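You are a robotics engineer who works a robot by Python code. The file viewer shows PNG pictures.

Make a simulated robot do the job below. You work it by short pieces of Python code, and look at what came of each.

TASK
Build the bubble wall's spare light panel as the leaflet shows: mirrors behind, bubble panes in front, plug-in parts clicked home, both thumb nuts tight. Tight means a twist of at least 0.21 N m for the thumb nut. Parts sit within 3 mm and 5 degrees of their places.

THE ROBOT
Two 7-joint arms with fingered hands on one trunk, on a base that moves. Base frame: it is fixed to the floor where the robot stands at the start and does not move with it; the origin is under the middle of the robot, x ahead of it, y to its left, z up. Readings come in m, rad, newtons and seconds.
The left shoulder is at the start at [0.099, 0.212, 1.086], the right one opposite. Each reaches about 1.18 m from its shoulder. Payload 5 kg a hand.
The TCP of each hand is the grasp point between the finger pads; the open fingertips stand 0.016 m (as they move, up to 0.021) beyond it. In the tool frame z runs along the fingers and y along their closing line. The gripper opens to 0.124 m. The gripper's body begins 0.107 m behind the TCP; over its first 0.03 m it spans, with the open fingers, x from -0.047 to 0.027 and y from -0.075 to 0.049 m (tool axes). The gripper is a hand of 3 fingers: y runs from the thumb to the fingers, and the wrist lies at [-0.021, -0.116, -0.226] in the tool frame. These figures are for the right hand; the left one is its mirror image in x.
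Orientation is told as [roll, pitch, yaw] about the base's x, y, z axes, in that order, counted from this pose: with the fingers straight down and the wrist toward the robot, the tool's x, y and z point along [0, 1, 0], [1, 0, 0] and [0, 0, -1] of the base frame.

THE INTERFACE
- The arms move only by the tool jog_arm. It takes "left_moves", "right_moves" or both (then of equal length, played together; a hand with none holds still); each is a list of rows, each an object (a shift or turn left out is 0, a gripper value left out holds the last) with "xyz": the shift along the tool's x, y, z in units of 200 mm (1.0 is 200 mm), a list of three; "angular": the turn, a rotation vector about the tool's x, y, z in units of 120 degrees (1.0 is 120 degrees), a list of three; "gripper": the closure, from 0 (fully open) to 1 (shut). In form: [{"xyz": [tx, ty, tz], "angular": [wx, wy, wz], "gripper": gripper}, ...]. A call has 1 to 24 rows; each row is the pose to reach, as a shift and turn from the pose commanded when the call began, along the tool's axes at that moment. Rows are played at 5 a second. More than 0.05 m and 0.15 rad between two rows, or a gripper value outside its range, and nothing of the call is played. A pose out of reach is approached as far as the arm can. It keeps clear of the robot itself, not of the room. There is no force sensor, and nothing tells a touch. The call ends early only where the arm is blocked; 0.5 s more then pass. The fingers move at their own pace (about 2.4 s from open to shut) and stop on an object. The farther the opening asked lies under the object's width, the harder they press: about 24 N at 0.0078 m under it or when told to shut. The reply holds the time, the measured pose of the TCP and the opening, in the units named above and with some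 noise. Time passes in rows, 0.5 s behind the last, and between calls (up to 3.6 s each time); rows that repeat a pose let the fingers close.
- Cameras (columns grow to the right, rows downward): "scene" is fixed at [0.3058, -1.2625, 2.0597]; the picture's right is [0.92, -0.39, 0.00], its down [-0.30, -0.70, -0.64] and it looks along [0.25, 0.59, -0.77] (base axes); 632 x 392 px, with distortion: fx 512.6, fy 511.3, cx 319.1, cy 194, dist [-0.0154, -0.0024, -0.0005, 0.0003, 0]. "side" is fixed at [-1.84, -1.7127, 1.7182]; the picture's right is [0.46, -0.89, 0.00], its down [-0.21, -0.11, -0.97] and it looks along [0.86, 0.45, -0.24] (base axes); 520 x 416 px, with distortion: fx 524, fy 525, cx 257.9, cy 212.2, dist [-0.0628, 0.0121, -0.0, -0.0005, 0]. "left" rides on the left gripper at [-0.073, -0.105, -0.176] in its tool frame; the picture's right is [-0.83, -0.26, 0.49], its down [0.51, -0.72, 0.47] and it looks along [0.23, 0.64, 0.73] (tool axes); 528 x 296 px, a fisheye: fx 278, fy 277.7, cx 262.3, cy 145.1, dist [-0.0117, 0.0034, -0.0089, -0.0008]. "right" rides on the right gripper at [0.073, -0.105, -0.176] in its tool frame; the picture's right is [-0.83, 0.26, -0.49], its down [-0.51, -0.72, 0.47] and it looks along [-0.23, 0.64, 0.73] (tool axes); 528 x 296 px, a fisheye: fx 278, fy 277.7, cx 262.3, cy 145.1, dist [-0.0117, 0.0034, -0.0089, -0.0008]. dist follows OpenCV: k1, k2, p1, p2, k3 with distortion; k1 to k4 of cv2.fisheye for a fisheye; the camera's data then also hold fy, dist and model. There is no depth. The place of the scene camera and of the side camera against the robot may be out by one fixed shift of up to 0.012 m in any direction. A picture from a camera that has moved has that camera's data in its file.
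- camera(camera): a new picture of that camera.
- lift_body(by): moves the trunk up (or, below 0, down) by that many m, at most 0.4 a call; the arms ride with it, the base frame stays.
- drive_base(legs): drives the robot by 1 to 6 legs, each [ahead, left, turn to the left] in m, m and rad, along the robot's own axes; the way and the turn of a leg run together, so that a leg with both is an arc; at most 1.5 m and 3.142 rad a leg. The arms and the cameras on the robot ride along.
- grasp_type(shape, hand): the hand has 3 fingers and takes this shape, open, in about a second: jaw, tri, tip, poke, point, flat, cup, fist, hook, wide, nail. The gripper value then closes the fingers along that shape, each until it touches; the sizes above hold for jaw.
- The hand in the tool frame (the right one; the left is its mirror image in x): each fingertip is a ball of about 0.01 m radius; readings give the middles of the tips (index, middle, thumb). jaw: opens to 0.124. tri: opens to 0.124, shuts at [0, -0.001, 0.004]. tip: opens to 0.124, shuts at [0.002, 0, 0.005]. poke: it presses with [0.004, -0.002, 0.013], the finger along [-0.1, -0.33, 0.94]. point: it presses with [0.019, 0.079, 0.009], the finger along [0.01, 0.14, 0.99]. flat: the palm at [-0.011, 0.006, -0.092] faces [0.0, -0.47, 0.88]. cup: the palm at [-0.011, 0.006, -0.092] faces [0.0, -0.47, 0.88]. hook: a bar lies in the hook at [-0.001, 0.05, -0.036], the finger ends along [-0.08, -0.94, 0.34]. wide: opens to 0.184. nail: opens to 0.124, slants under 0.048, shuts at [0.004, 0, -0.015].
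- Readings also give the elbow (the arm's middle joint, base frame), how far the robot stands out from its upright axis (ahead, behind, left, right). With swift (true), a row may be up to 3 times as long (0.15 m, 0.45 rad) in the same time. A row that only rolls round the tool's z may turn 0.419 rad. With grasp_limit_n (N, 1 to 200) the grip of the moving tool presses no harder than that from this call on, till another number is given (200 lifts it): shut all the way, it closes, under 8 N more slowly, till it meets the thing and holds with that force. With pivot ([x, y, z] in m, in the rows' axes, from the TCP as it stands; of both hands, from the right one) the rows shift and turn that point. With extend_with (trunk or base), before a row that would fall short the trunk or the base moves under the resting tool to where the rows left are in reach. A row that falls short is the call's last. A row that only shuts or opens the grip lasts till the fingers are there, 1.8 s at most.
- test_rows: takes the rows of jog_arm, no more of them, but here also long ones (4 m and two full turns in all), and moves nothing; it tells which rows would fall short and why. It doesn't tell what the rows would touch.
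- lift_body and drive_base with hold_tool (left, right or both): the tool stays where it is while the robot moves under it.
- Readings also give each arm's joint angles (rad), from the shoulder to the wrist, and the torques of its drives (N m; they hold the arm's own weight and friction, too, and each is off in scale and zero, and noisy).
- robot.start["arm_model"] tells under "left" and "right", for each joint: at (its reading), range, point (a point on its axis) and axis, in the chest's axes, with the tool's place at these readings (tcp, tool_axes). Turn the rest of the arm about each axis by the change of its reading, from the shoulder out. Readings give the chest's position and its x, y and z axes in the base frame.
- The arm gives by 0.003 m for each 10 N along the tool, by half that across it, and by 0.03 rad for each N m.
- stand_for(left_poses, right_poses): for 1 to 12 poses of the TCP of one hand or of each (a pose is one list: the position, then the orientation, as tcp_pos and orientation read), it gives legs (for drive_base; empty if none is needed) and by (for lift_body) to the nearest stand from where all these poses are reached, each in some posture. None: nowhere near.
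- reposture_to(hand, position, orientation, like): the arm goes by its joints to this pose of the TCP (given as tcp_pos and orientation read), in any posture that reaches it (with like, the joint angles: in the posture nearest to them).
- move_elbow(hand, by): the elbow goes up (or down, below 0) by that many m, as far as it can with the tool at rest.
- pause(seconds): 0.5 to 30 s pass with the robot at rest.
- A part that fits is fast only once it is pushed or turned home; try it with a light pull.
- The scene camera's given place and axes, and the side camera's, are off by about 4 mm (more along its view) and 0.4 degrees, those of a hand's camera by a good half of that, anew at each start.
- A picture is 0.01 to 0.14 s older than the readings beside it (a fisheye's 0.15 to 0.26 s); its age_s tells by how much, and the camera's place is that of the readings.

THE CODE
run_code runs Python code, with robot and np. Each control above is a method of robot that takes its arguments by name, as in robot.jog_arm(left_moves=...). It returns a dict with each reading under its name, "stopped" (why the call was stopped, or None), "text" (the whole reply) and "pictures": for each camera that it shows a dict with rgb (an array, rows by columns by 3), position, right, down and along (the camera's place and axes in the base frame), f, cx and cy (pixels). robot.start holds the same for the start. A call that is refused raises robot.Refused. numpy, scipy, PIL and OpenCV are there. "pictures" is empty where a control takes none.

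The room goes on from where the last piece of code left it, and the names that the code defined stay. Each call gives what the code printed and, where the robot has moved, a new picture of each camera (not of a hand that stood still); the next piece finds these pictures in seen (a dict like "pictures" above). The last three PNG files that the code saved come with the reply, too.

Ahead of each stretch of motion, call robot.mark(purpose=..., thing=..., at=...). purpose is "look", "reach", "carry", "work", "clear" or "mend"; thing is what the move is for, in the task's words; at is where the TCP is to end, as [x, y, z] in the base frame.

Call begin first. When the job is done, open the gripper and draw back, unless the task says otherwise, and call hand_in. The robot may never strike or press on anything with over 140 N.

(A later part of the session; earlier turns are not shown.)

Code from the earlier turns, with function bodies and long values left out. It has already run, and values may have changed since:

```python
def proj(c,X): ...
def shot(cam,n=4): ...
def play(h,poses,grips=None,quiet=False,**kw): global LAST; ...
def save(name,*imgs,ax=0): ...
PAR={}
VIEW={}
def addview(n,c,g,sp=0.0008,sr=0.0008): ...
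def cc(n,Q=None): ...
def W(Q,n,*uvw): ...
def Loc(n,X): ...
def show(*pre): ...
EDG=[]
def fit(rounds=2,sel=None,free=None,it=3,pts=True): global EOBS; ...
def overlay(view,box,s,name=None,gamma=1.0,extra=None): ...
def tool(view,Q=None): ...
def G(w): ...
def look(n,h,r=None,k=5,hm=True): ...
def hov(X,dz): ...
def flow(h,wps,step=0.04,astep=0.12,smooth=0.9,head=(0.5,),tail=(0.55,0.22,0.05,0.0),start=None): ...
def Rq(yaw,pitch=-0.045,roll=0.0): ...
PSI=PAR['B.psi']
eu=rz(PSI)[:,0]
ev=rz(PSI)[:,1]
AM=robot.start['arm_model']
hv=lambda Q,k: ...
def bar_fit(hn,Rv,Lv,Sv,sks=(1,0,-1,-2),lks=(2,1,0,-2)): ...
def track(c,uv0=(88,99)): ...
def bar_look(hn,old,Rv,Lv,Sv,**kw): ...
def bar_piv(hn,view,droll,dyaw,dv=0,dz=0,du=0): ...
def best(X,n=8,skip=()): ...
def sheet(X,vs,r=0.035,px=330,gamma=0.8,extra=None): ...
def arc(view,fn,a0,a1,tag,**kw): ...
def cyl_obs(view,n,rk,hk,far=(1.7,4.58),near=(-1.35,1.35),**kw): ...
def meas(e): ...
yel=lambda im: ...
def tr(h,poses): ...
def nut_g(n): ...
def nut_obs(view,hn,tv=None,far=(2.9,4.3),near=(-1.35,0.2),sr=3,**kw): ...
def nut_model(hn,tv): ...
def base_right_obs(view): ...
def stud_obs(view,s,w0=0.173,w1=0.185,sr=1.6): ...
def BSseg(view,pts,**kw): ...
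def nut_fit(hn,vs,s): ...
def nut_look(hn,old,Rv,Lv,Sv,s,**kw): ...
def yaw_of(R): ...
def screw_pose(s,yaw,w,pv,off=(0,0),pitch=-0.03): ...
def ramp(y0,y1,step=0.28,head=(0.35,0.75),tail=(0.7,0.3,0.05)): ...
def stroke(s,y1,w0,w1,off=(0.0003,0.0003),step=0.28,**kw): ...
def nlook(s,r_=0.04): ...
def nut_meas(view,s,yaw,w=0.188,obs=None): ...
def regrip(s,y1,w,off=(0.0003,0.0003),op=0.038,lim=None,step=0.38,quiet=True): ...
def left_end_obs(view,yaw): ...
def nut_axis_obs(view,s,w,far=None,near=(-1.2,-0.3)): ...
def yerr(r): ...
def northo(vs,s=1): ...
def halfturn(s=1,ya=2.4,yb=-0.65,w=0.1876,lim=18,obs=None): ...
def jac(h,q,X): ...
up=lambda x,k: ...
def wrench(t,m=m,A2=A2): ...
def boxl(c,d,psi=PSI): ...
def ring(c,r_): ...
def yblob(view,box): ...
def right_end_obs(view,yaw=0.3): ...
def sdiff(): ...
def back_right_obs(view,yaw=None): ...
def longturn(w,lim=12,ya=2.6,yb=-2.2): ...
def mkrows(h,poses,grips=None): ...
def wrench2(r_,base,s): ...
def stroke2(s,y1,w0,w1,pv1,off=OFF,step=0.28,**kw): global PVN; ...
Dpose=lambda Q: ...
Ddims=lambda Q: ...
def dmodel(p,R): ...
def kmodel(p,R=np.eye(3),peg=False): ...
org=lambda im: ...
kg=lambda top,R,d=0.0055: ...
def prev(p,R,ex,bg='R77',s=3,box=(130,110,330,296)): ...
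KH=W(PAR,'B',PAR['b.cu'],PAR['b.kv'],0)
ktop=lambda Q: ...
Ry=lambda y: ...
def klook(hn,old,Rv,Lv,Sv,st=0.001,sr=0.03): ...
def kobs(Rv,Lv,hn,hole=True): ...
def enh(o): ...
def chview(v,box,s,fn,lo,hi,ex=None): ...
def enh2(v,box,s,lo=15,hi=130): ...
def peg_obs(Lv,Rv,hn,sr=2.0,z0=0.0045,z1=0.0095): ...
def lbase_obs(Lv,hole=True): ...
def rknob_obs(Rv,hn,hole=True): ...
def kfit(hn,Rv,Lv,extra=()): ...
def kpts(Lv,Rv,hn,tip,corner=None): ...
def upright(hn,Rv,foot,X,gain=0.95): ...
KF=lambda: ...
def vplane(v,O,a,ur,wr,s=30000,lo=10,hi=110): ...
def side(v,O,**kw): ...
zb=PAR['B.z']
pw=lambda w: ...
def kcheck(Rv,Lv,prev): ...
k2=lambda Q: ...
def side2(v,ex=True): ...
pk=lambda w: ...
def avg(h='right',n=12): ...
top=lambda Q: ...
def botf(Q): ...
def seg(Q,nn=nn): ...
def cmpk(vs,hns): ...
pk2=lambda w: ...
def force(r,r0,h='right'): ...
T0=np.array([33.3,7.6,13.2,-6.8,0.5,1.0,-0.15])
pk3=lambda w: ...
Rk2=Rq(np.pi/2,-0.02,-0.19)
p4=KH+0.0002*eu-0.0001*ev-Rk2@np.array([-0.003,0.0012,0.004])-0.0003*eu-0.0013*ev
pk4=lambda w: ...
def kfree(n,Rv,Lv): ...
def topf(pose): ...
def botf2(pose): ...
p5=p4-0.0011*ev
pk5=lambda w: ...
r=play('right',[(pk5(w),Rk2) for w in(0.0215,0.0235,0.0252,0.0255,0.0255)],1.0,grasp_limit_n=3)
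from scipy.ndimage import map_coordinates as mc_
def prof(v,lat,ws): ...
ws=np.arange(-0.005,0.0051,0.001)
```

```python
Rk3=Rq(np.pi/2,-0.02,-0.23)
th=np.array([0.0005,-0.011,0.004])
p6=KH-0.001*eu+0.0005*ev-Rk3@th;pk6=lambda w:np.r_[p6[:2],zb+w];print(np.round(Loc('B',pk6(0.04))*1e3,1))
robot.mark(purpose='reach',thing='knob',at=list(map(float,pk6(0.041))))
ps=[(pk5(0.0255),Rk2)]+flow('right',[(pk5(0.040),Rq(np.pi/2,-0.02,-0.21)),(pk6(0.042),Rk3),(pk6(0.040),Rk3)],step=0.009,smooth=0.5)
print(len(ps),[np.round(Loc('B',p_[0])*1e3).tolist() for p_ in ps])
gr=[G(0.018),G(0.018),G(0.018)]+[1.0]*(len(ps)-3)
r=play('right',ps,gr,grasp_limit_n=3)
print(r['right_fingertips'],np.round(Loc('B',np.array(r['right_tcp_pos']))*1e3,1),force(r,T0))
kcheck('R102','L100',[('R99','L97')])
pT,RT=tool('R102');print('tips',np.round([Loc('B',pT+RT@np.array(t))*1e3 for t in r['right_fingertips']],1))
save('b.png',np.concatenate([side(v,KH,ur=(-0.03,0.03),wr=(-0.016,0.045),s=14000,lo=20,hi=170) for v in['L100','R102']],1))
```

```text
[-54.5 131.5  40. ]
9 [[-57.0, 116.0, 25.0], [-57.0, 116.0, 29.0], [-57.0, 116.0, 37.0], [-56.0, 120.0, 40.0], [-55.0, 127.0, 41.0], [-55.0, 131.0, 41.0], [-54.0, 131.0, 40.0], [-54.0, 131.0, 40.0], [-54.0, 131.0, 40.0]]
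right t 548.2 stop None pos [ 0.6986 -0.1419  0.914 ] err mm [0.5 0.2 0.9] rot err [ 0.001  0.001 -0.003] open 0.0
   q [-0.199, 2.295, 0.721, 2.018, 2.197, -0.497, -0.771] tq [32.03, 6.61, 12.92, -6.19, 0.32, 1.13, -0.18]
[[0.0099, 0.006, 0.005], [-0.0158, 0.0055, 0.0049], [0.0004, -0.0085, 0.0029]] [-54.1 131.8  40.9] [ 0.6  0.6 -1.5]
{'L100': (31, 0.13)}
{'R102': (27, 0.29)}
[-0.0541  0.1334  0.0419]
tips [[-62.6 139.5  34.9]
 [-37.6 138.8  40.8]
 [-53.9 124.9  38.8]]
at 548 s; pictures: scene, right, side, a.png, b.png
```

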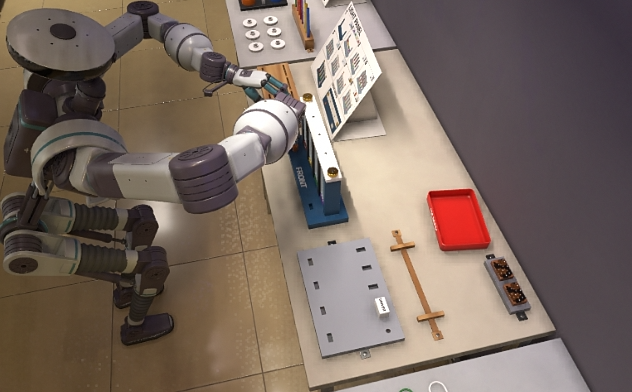

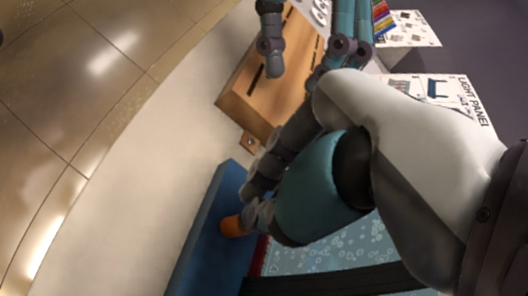

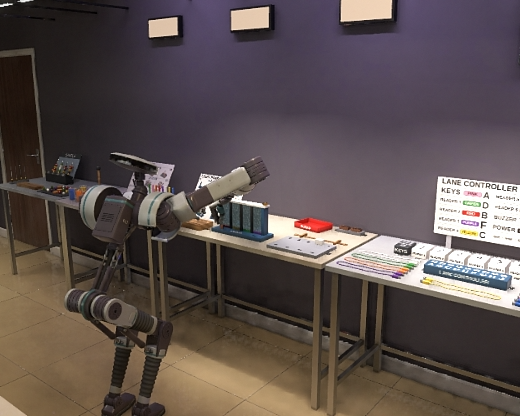

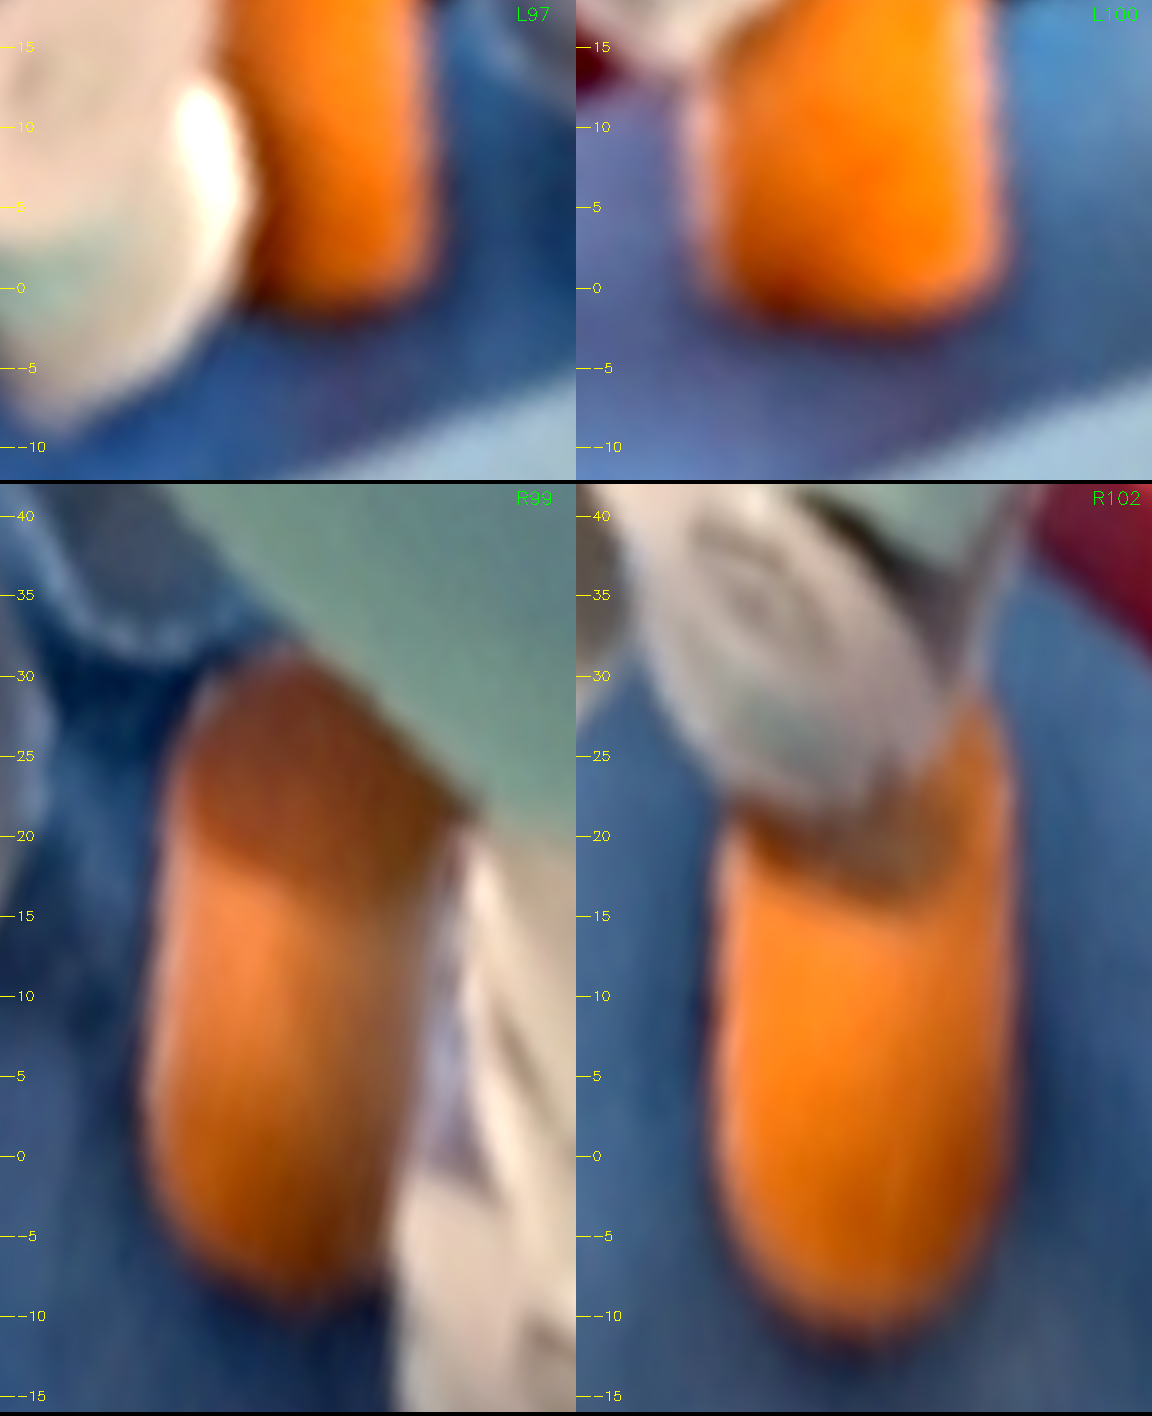

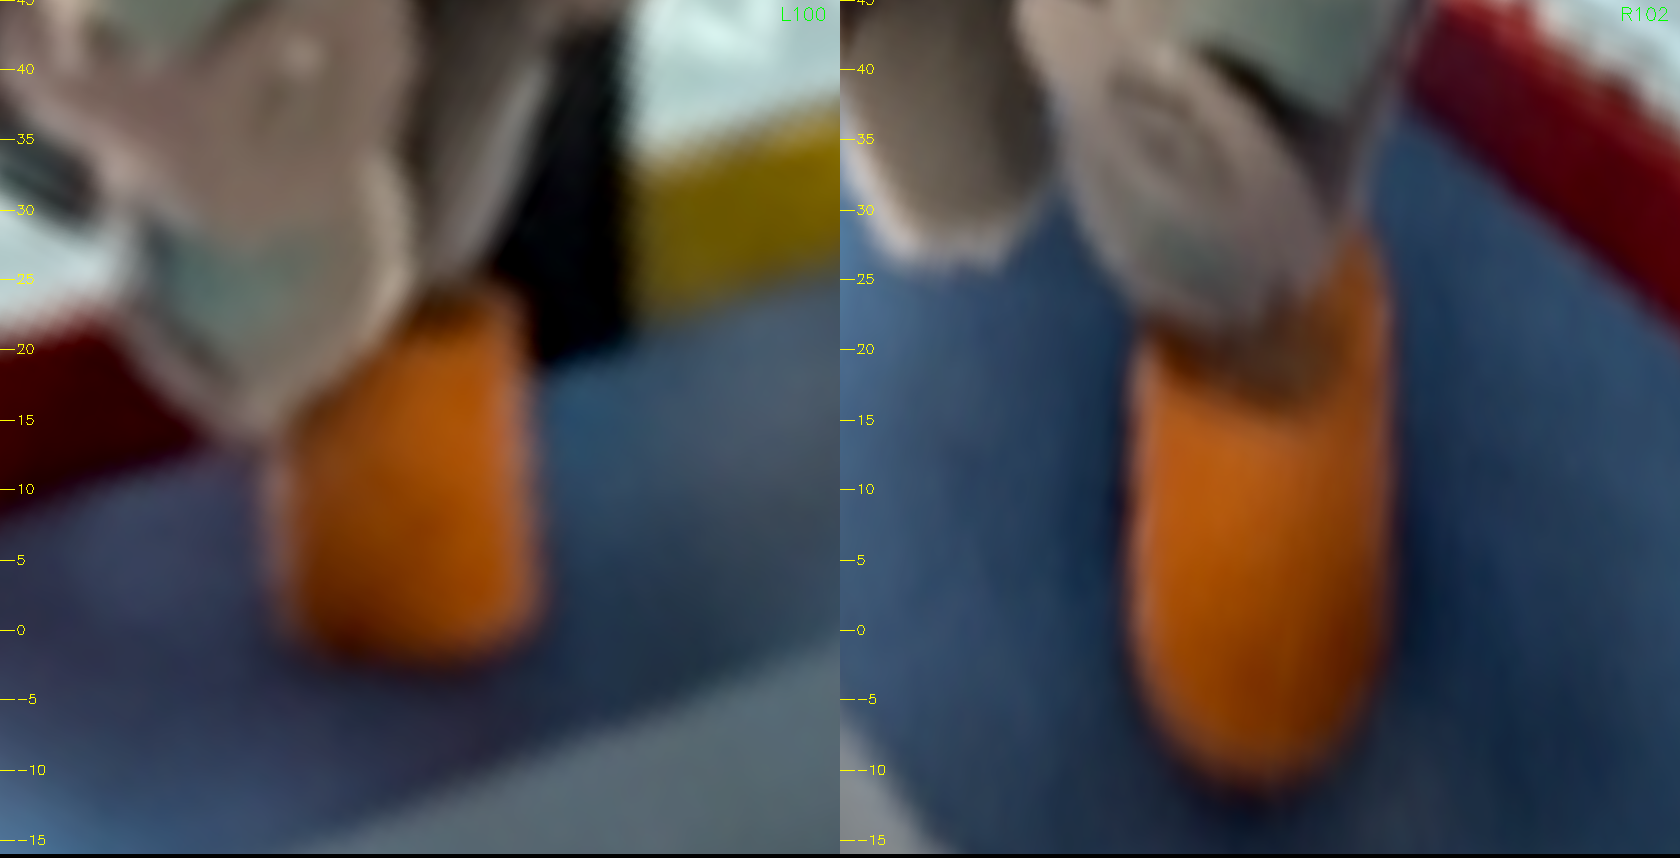

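```python
def rimh(v,lats=(-0.006,-0.003,0,0.003,0.006)):
    ws=np.arange(-0.005,0.0061,0.00025);o=[]
    for l in lats:
        P_=prof(v,[l-0.001,l,l+0.001],ws)[2]
        hi=P_[(ws>-0.0045)&(ws<-0.003)].mean();lo=P_[ws>0.004].min();m=(hi+lo)/2
        i=np.argmax((P_<m)&(ws>-0.003));o.append(1e3*np.interp(m,[P_[i],P_[i-1]],[ws[i],ws[i-1]]))
    return np.round(o,1)
for v in('L88','L96','L100'): print(v,rimh(v))
def kpose(n,Rv,Lv,both=True):
    pose,sil=kfree(n,Rv,Lv)
    sil(Rv,-1,0.002,0.018)
    if both: sil(Rv,1,0.002,0.018)
    arc(Rv,botf2(pose),-1.4,1.4 if both else 0.1,'cyl',chan=org,sr=2.5,ming=1.5)
    sil(Lv,-1,0.002,0.011);sil(Lv,1,0.002,0.018);arc(Lv,botf2(pose),-1.2,1.2,'cyl',chan=org,sr=2.5,ming=1.5)
    fit(4,sel=lambda e:e['view'] in(Rv,Lv),free=lambda k:k.split('.')[0] in(Rv,Lv,n));show(n)
kpose('kC','R102','L100')
```

```text
L88 [ 0.1  0.1 -0.5 -0.5  0.5]
L96 [1.3 0.9 0.5 0.6 1.3]
L100 [0.  0.4 0.3 0.5 0.7]
{'L100': (47, 0.11), 'R102': (48, 0.25)}
kC.du=0.3(0.3)  kC.dv=0.4(0.3)  kC.dw=1.6(0.3)  kC.a=48.4(30.6)  kC.b=23.0(26.4)
at 548 s; pictures: none, as the robot has not moved
```

```python
p7=p6-0.0048*ev+0.0004*eu;pk7=lambda w:np.r_[p7[:2],zb+w]
robot.mark(purpose='work',thing='knob',at=list(map(float,pk7(0.032))))
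ps=[(pk7(0.0385),Rk3),(pk7(0.0355),Rk3),(pk7(0.032),Rk3),(pk7(0.027),Rk3),(pk7(0.022),Rk3),(pk7(0.021),Rk3)]
r=play('right',ps,1.0,grasp_limit_n=200)
print(r['right_fingertips'],np.round(Loc('B',np.array(r['right_tcp_pos']))*1e3,1),force(r,T0))
kcheck('R103','L101',[('R102','L100')])
pT,RT=tool('R103');print('tips',np.round([Loc('B',pT+RT@np.array(t))*1e3 for t in r['right_fingertips']],1))
print(rimh('L101'));kpose('kD','R103','L101')
```

```text
right t 549.6 stop None pos [ 0.6954 -0.147   0.9106] err mm [-2.3 -0.1 16.5] rot err [-0.    -0.011 -0.004] open 0.0
   q [-0.194, 2.292, 0.7, 2.023, 2.194, -0.478, -0.782] tq [14.48, 9.37, 2.27, 1.67, -0.42, -0.51, -0.08]
[[0.0118, 0.0023, 0.0039], [-0.0145, 0.0032, 0.004], [-0.0021, -0.0015, 0.0004]] [-56.3 126.2  37.5] [  1.7   9.6 -31.6]
{'L101': (31, 0.2)}
{'R103': (29, 0.2)}
[-0.0558  0.1275  0.038 ]
tips [[-66.3 130.   31.4]
 [-40.8 130.6  37.6]
 [-53.7 126.   38.1]]
[-0.3 -0.1  0.1  0.3 -0.1]
{'L101': (47, 0.13), 'R103': (51, 0.16)}
kD.du=0.3(0.3)  kD.dv=0.7(0.3)  kD.dw=1.1(0.3)  kD.a=26.0(30.4)  kD.b=52.9(27.9)
at 550 s; pictures: scene, right, side, a.png
```

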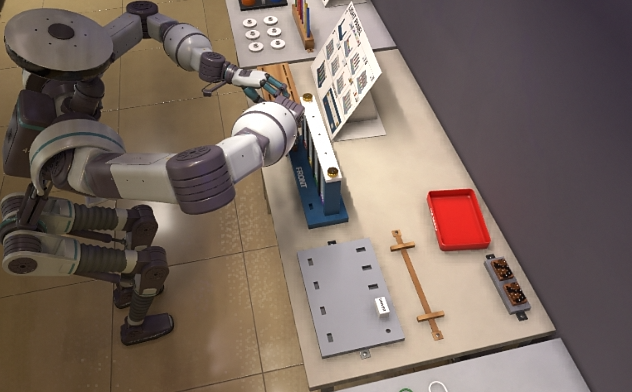

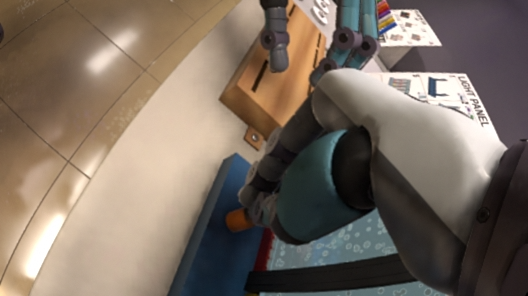

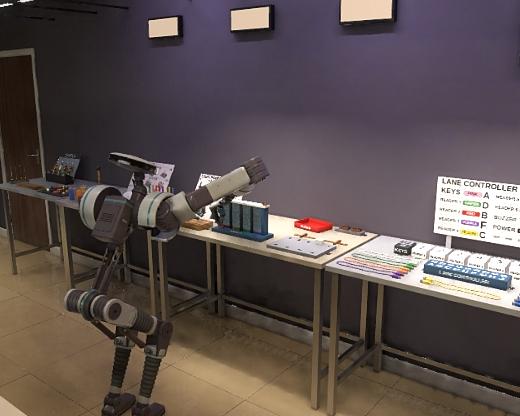

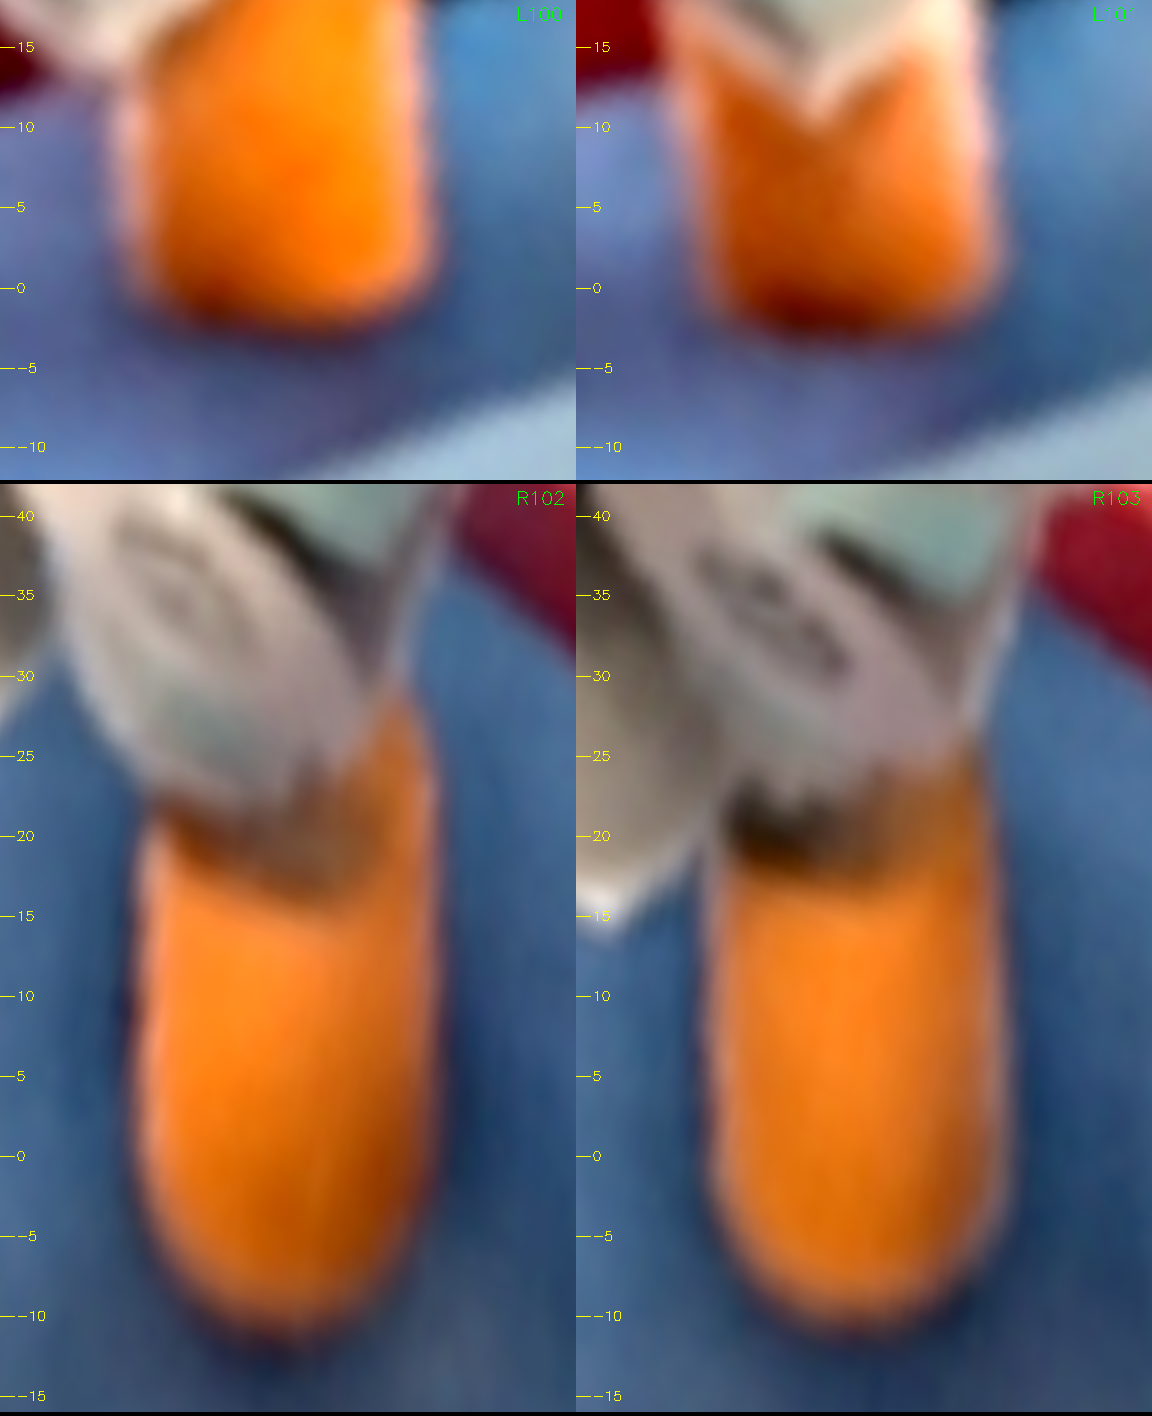

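```python
p8=p7-0.0035*ev-0.0005*eu;pk8=lambda w:np.r_[p8[:2],zb+w]
ps=[((pk7(0.021)+pk8(0.019))/2,Rk3),(pk8(0.018),Rk3),(pk8(0.0155),Rk3),(pk8(0.015),Rk3)]
r=play('right',ps,1.0)
print(r['right_fingertips'],np.round(Loc('B',np.array(r['right_tcp_pos']))*1e3,1),force(r,T0))
kcheck('R104','L102',[('R103','L101')])
pT,RT=tool('R104');print('tips',np.round([Loc('B',pT+RT@np.array(t))*1e3 for t in r['right_fingertips']],1))
print(rimh('L102'));kpose('kE','R104','L102')
```

```text
right t 550.7 stop None pos [ 0.6945 -0.1492  0.9102] err mm [-2.1  1.1 22.1] rot err [ 0.    -0.016 -0.008] open 0.0
   q [-0.194, 2.285, 0.696, 2.026, 2.187, -0.476, -0.784] tq [5.5, 10.81, -1.58, 2.73, -0.85, -1.2, -0.24]
[[0.0118, 0.0023, 0.0039], [-0.0149, 0.0048, 0.0043], [-0.0025, -0.0014, 0.0014]] [-56.8 123.9  37.1] [  4.3  13.3 -44.7]
{'L102': (31, 0.17)}
{'R104': (29, 0.16)}
[-0.0565  0.1248  0.0366]
tips [[-67.  127.4  30. ]
 [-41.  129.5  36.2]
 [-53.8 123.4  35.8]]
[-0.1  0.   0.2  0.2 -0.3]
{'L102': (46, 0.21), 'R104': (50, 0.19)}
kE.du=-0.2(0.3)  kE.dv=0.5(0.3)  kE.dw=0.8(0.3)  kE.a=1.0(36.6)  kE.b=-6.4(31.6)
at 551 s; pictures: scene, side, a.png
```

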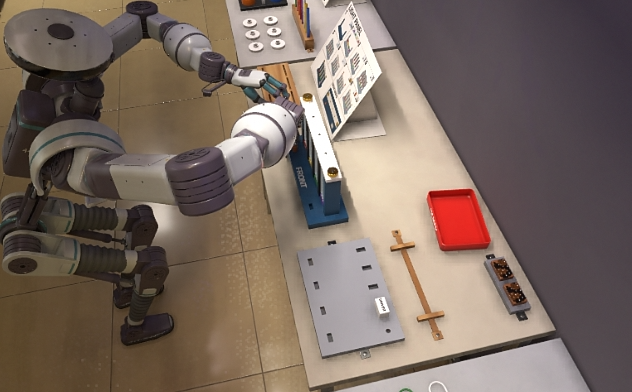

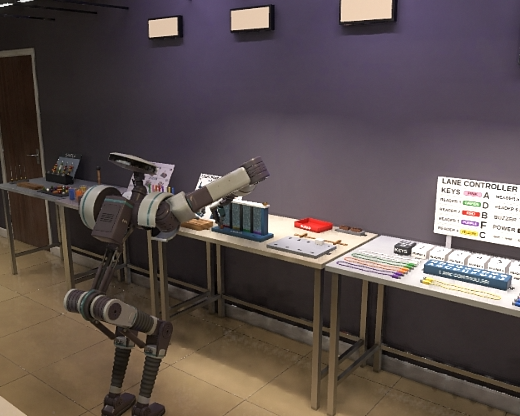

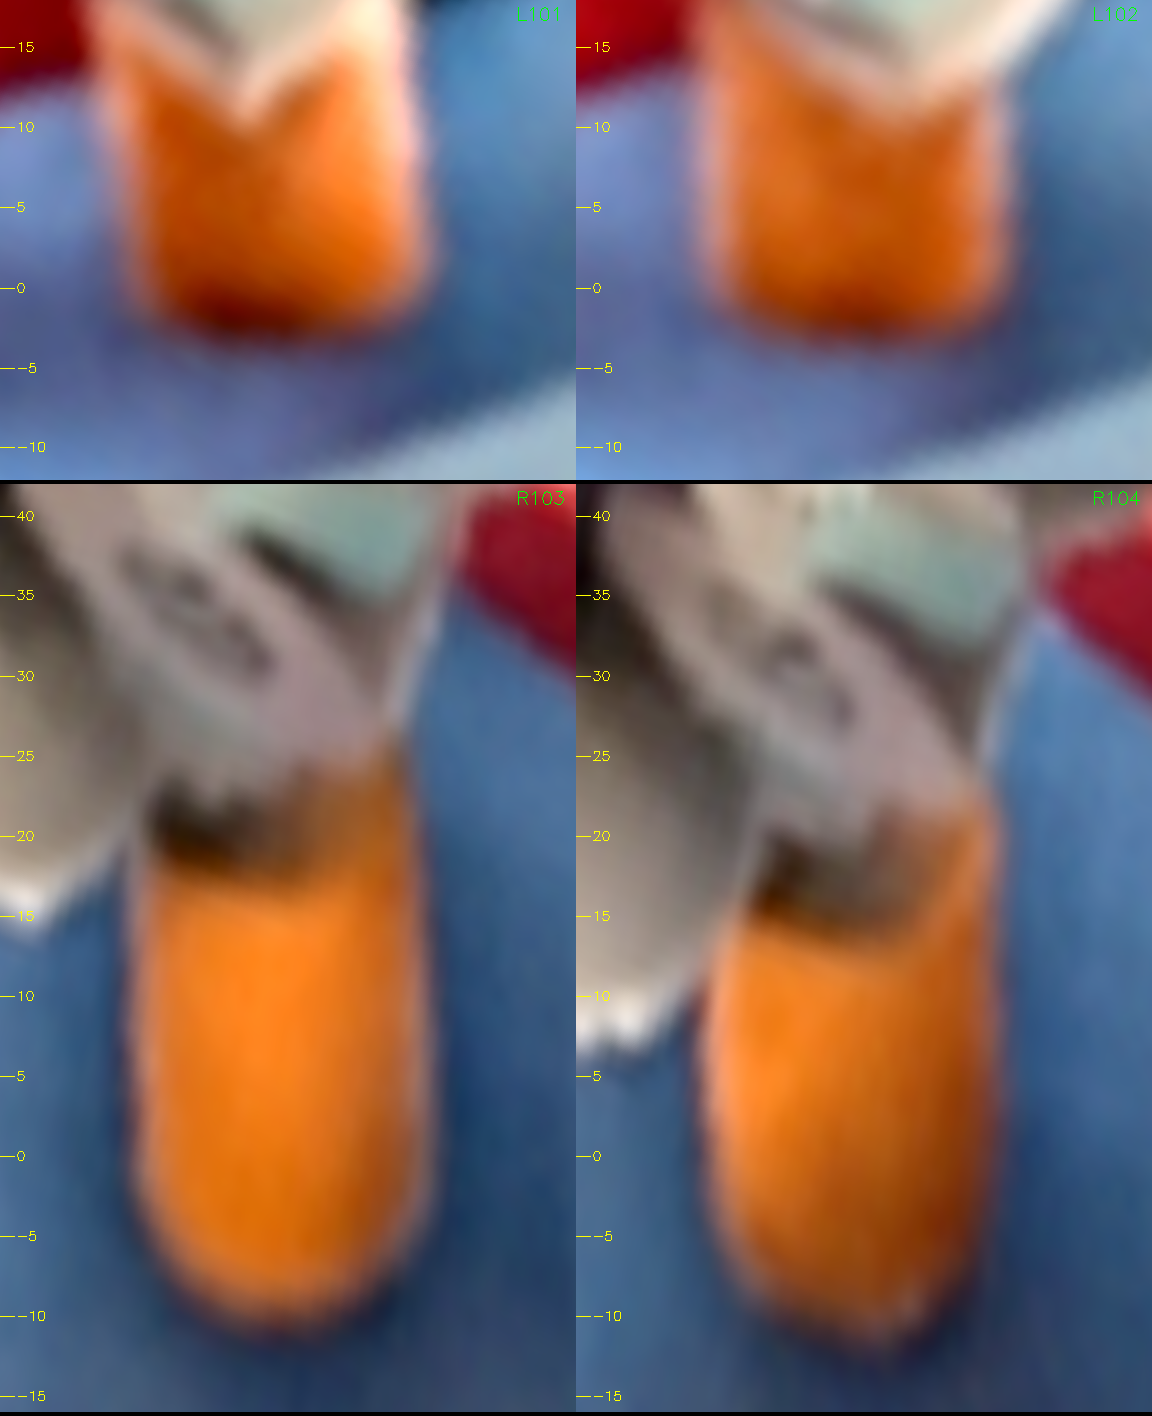

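```python
p9=p8+0.004*ev-0.0015*eu;pk9=lambda w:np.r_[p9[:2],zb+w]
pe=pk9(0.055)-0.012*eu-0.006*ev
robot.mark(purpose='clear',thing='knob',at=list(map(float,pe)))
ps=[(pk8(0.015)*(1-f)+pk9(0.039)*f,Rk3) for f in(0.25,0.6,0.9)]+[(pk9(0.044),Rk3),(pk9(0.051)-0.004*eu-0.002*ev,Rk3),(pe+0.002*eu-[0,0,0.001],Rk3),(pe,Rk3)]
r=play('right',ps,1.0)
kcheck('R105','L103',[('R104','L102')])
print(rimh('L103'));kpose('kF','R105','L103')
```

```text
right t 552.5 stop None pos [ 0.6841 -0.1497  0.9282] err mm [1.2 0.2 0.1] rot err [ 0.002 -0.001 -0.002] open 0.0
   q [-0.154, 2.26, 0.709, 2.053, 2.194, -0.518, -0.763] tq [31.47, 8.54, 14.03, -7.4, 0.62, 1.18, 0.0]
{'L103': (32, 0.14)}
{'R105': (28, 0.23)}
[-0.0661  0.1217  0.0553]
[-0.   0.1 -0.1 -0.2 -0.1]
{'L103': (48, 0.14), 'R105': (48, 0.18)}
kF.du=-0.2(0.3)  kF.dv=0.3(0.3)  kF.dw=1.1(0.3)  kF.a=-17.2(28.6)  kF.b=13.4(26.3)
at 552 s; pictures: scene, right, left, side, a.png
```

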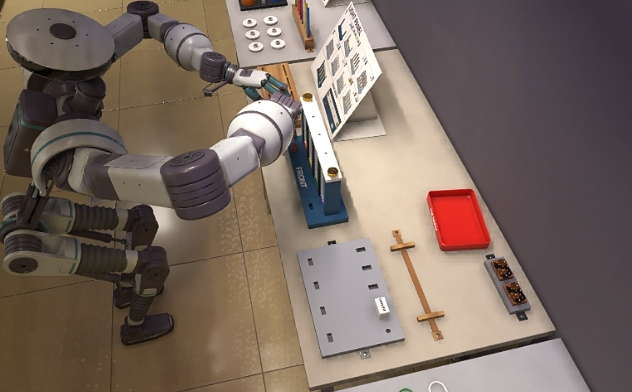

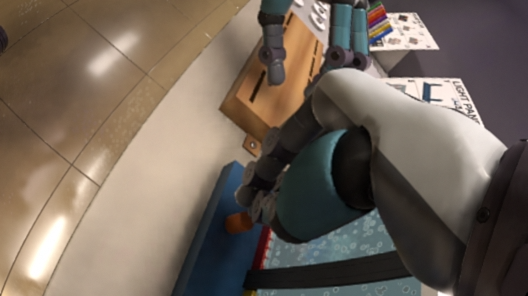

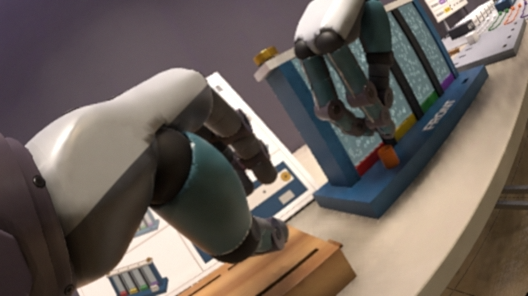

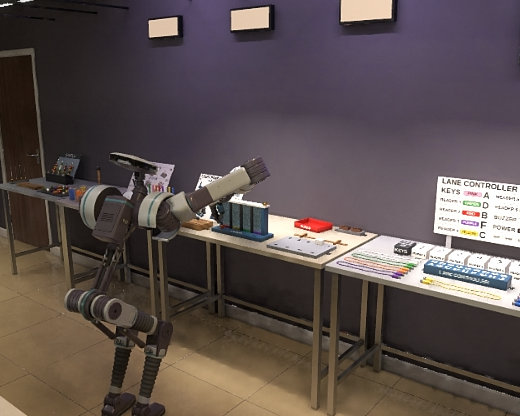

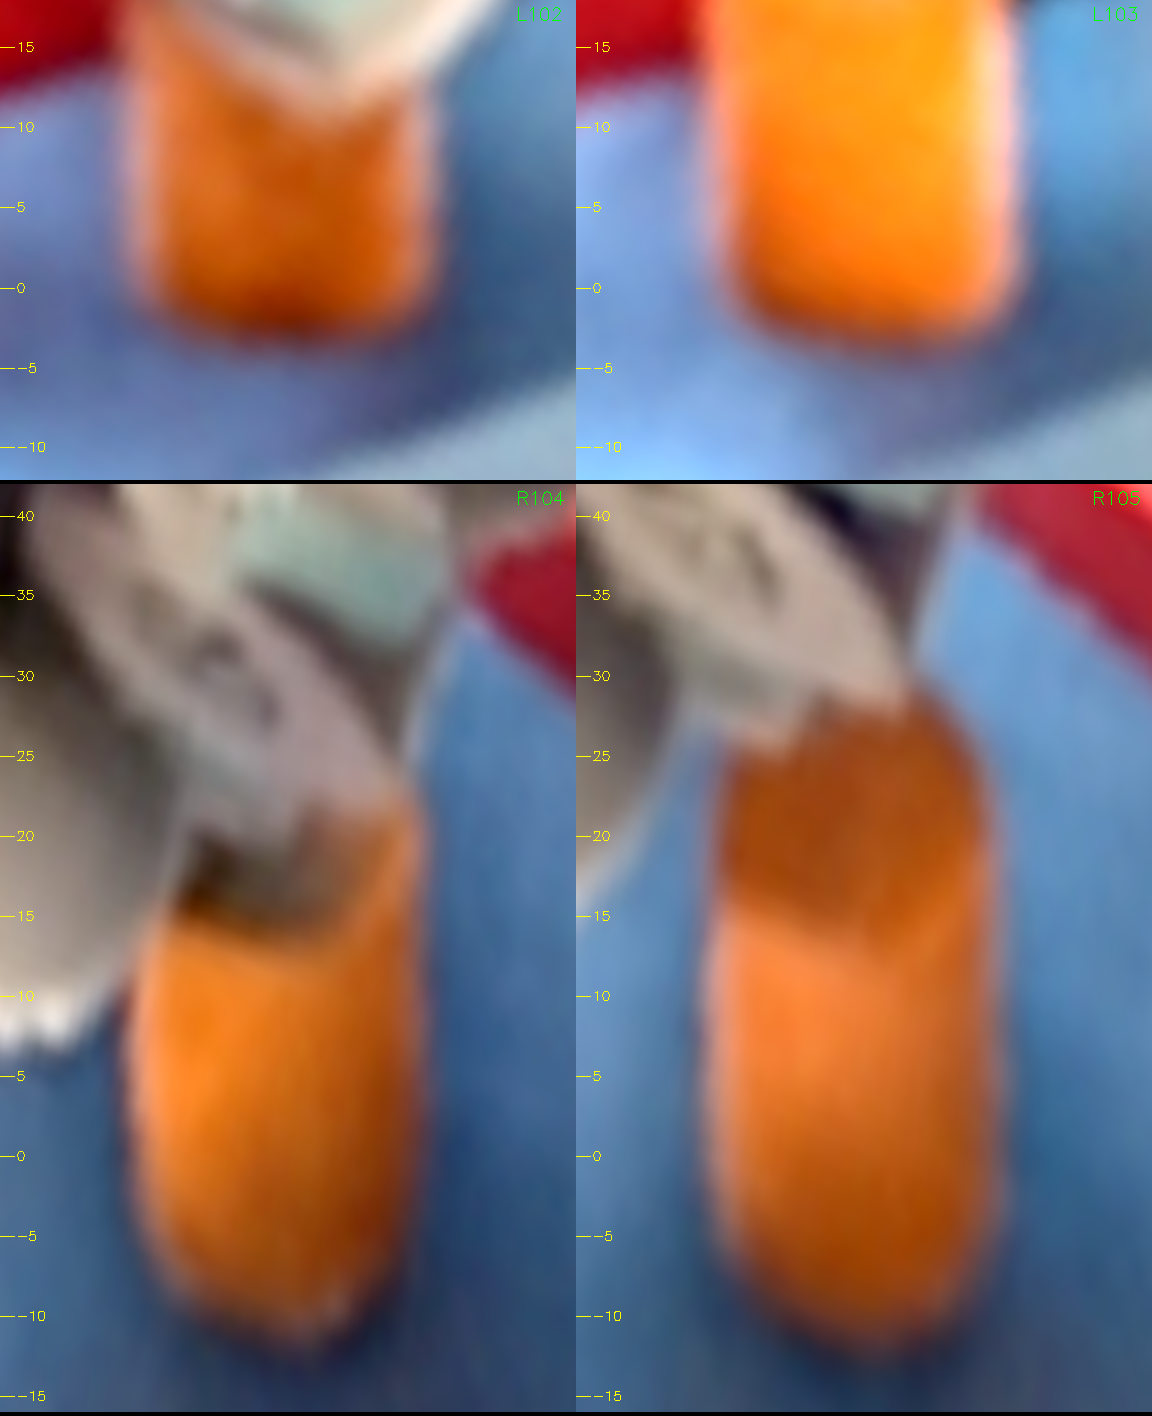

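```python
addview('S89',shot('scene',8),'scene')
pD,RD=Dpose(PAR);print(np.round(Loc('B',pD)*1e3,1),PAR['D.psi']-PSI)
ex=dmodel(pD,RD)
save('a.png',sheet(pD-[0,0,0.012],['S89'],0.07,800,1.0,extra=ex))
Rd=Rq(np.pi/2+(PAR['D.psi']-PSI),-0.02,-0.18)
GD=np.array([-0.0035,0.0005,0.004])
dg=lambda top,R,d=0.0045:np.array(top)-[0,0,d]-R@GD
pg=dg(pD,Rd);print('grasp',np.round(Loc('B',pg)*1e3,1))
wps=[(W(PAR,'B',-0.088,0.06,0.075),Rq(np.pi/2,-0.02,-0.2)),(W(PAR,'B',-0.088,-0.25,0.08),Rq(np.pi/2,-0.02,-0.19)),(hov(pg,0.052)+0.03*ev-0.02*eu,Rd),(hov(pg,0.032),Rd,0.7)]
psD=flow('right',wps);print(len(psD));print(tr('right',psD[:24]))
print([np.round(Loc('B',p_[0])*1e3).tolist() for p_ in psD])
```

```text
[  46.5 -487.7   23.1] 0.007894511518662883
grasp [  42.4 -488.3   21.9]
21
every row is in reach
[[-74.0, 104.0, 61.0], [-84.0, 68.0, 71.0], [-88.0, 30.0, 75.0], [-88.0, -8.0, 76.0], [-88.0, -47.0, 77.0], [-88.0, -86.0, 77.0], [-88.0, -125.0, 78.0], [-88.0, -164.0, 79.0], [-88.0, -202.0, 79.0], [-85.0, -241.0, 80.0], [-74.0, -276.0, 79.0], [-56.0, -311.0, 78.0], [-38.0, -345.0, 77.0], [-19.0, -379.0, 76.0], [-1.0, -414.0, 75.0], [16.0, -446.0, 73.0], [32.0, -472.0, 65.0], [39.0, -483.0, 57.0], [42.0, -487.0, 55.0], [42.0, -488.0, 54.0], [42.0, -488.0, 54.0]]
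at 552 s; pictures: scene, side, a.png
```

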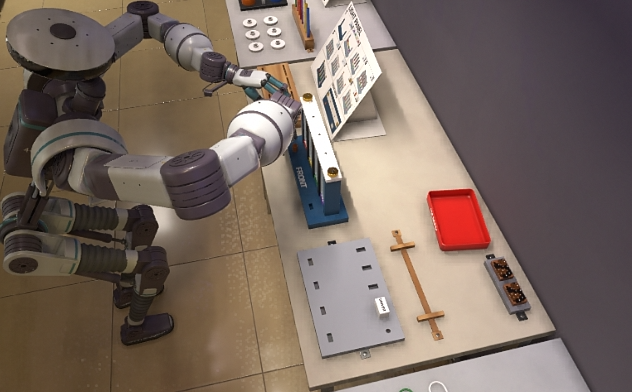

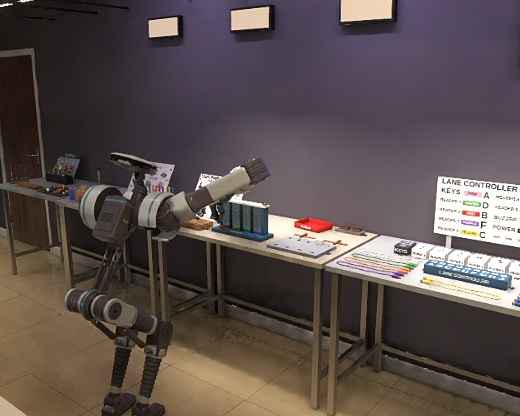

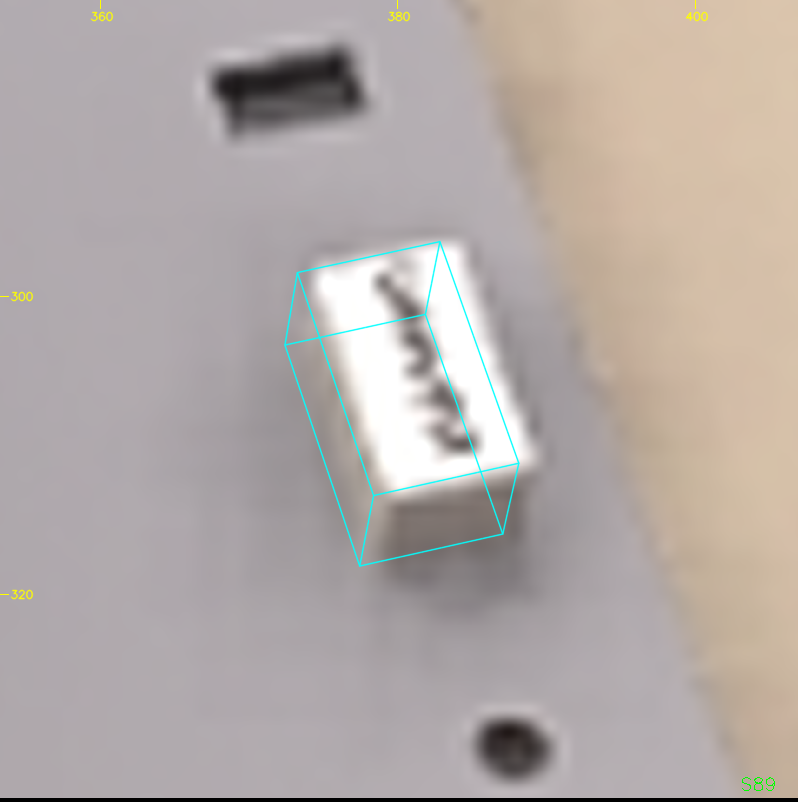

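```python
pg=pg+0.002*eu
wps=[(W(PAR,'B',-0.088,0.06,0.075),Rq(np.pi/2,-0.02,-0.2)),(W(PAR,'B',-0.088,-0.25,0.08),Rq(np.pi/2,-0.02,-0.19)),(hov(pg,0.052)+0.03*ev-0.02*eu,Rd),(hov(pg,0.03),Rd,0.7)]
psD=flow('right',wps,step=0.044)
robot.mark(purpose='reach',thing='DRIVER box',at=list(map(float,pg)))
r=play('right',psD,G(0.066),grasp_limit_n=200)
look('R106','right',k=10,hm=False);addview('S90',shot('scene',8),'scene')
save('a.png',sheet(pD-[0,0,0.012],['R106','S90'],0.05,800,1.0,extra=ex))
```

```text
right t 556.6 stop None pos [ 0.6849 -0.769   0.9258] err mm [-0.4  0.6  0.8] rot err [ 0.005  0.    -0.002] open 0.066
   q [-0.339, 1.929, 0.686, 0.841, 2.613, -1.553, -1.972] tq [28.08, 16.14, 10.63, -5.5, 1.36, -0.17, 0.07]
at 557 s; pictures: scene, right, side, a.png
```

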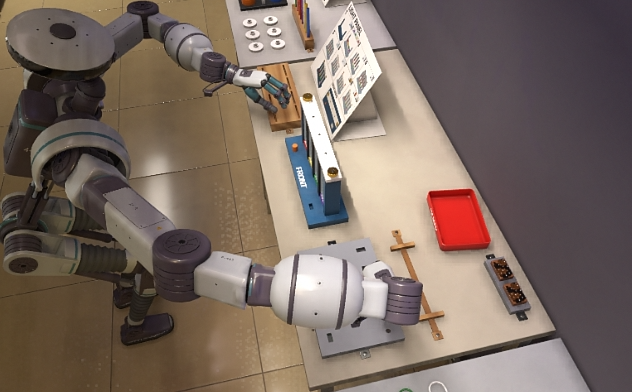

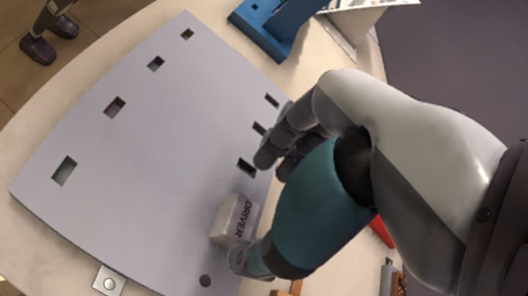

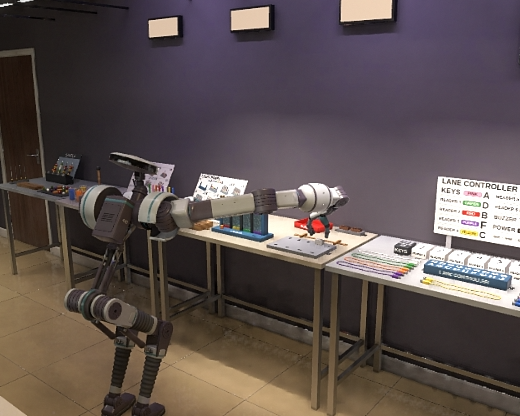

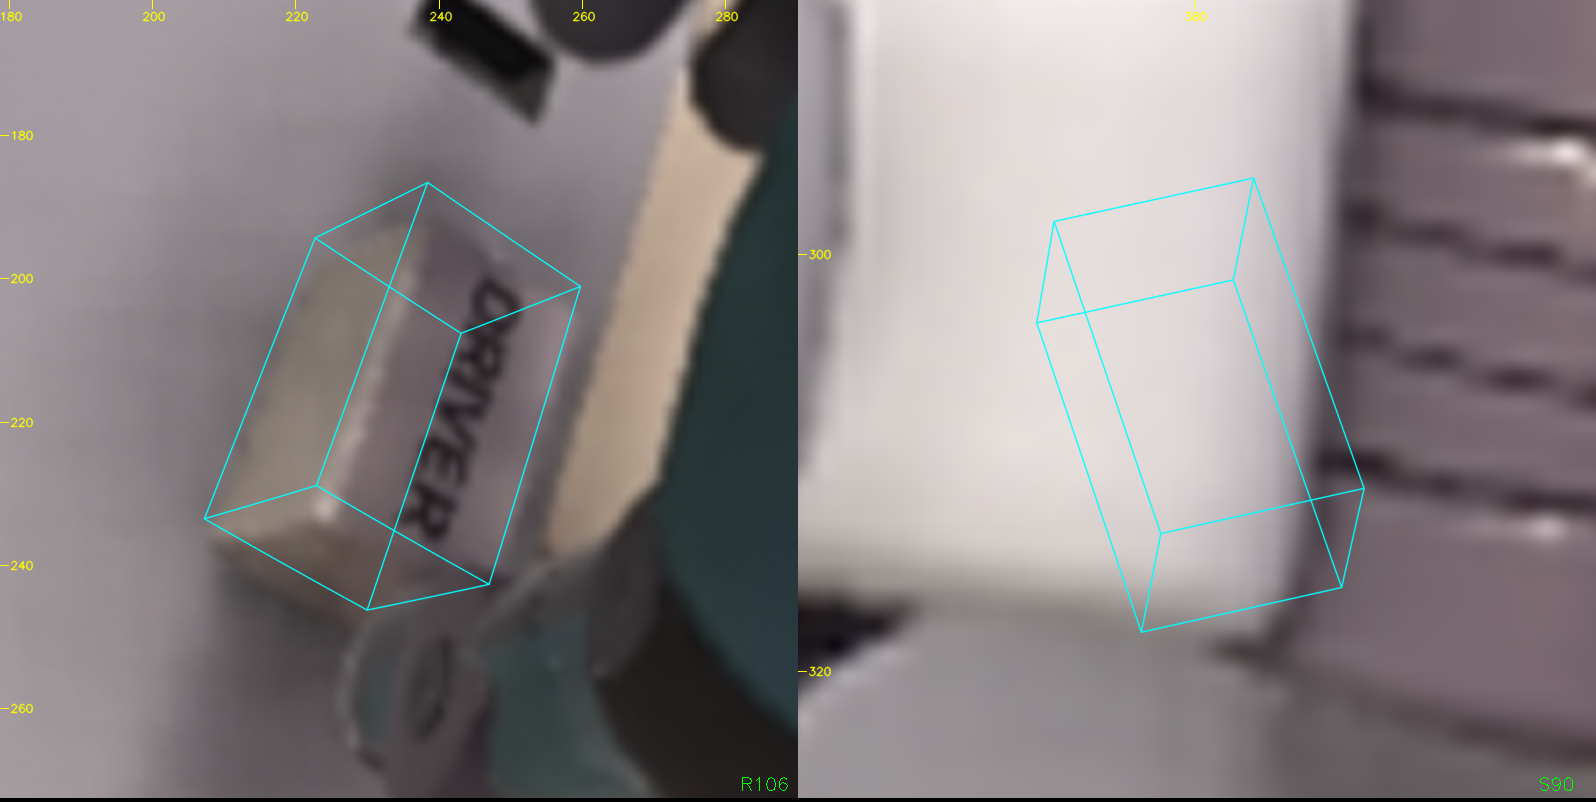

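```python
print(np.round(AM['right']['range'],2).tolist())
print([(e['view'],e['tag']) for e in EDG if 'D.' in str(getattr(e.get('seg'),'__closure__','')) ][:5])
save('a.png',enh(overlay('R106',(190,170,280,260),12,gamma=1.0)))
# views that show the driver well
pD=Dpose(PAR)[0];c_=[]
for v in VIEW:
    C=VIEW[v]
    if C['g'] in('left','right'):
        try:
            u=proj(cc(v),pD.reshape(1,3))[0];d=np.linalg.norm(pD-C['position'])
            if 20<u[0]<508 and 15<u[1]<285 and d<0.45 and (pD-C['position'])@C['along']>0: c_.append((v,round(d,2),np.round(u).tolist()))
        except Exception as e: pass
print(c_)
```

```text
[[-1.15, 2.97], [-0.4, 2.57], [-2.57, 2.57], [0.03, 2.51], [-2.86, 2.86], [-2.01, 2.01], [-3.0, 3.0]]
[]
Traceback (most recent call last):
  File "code282", line 8, in <module>
    if C['g'] in('left','right'):
       ~^^^^^
KeyError: 'g'
at 557 s; pictures: a.png
```

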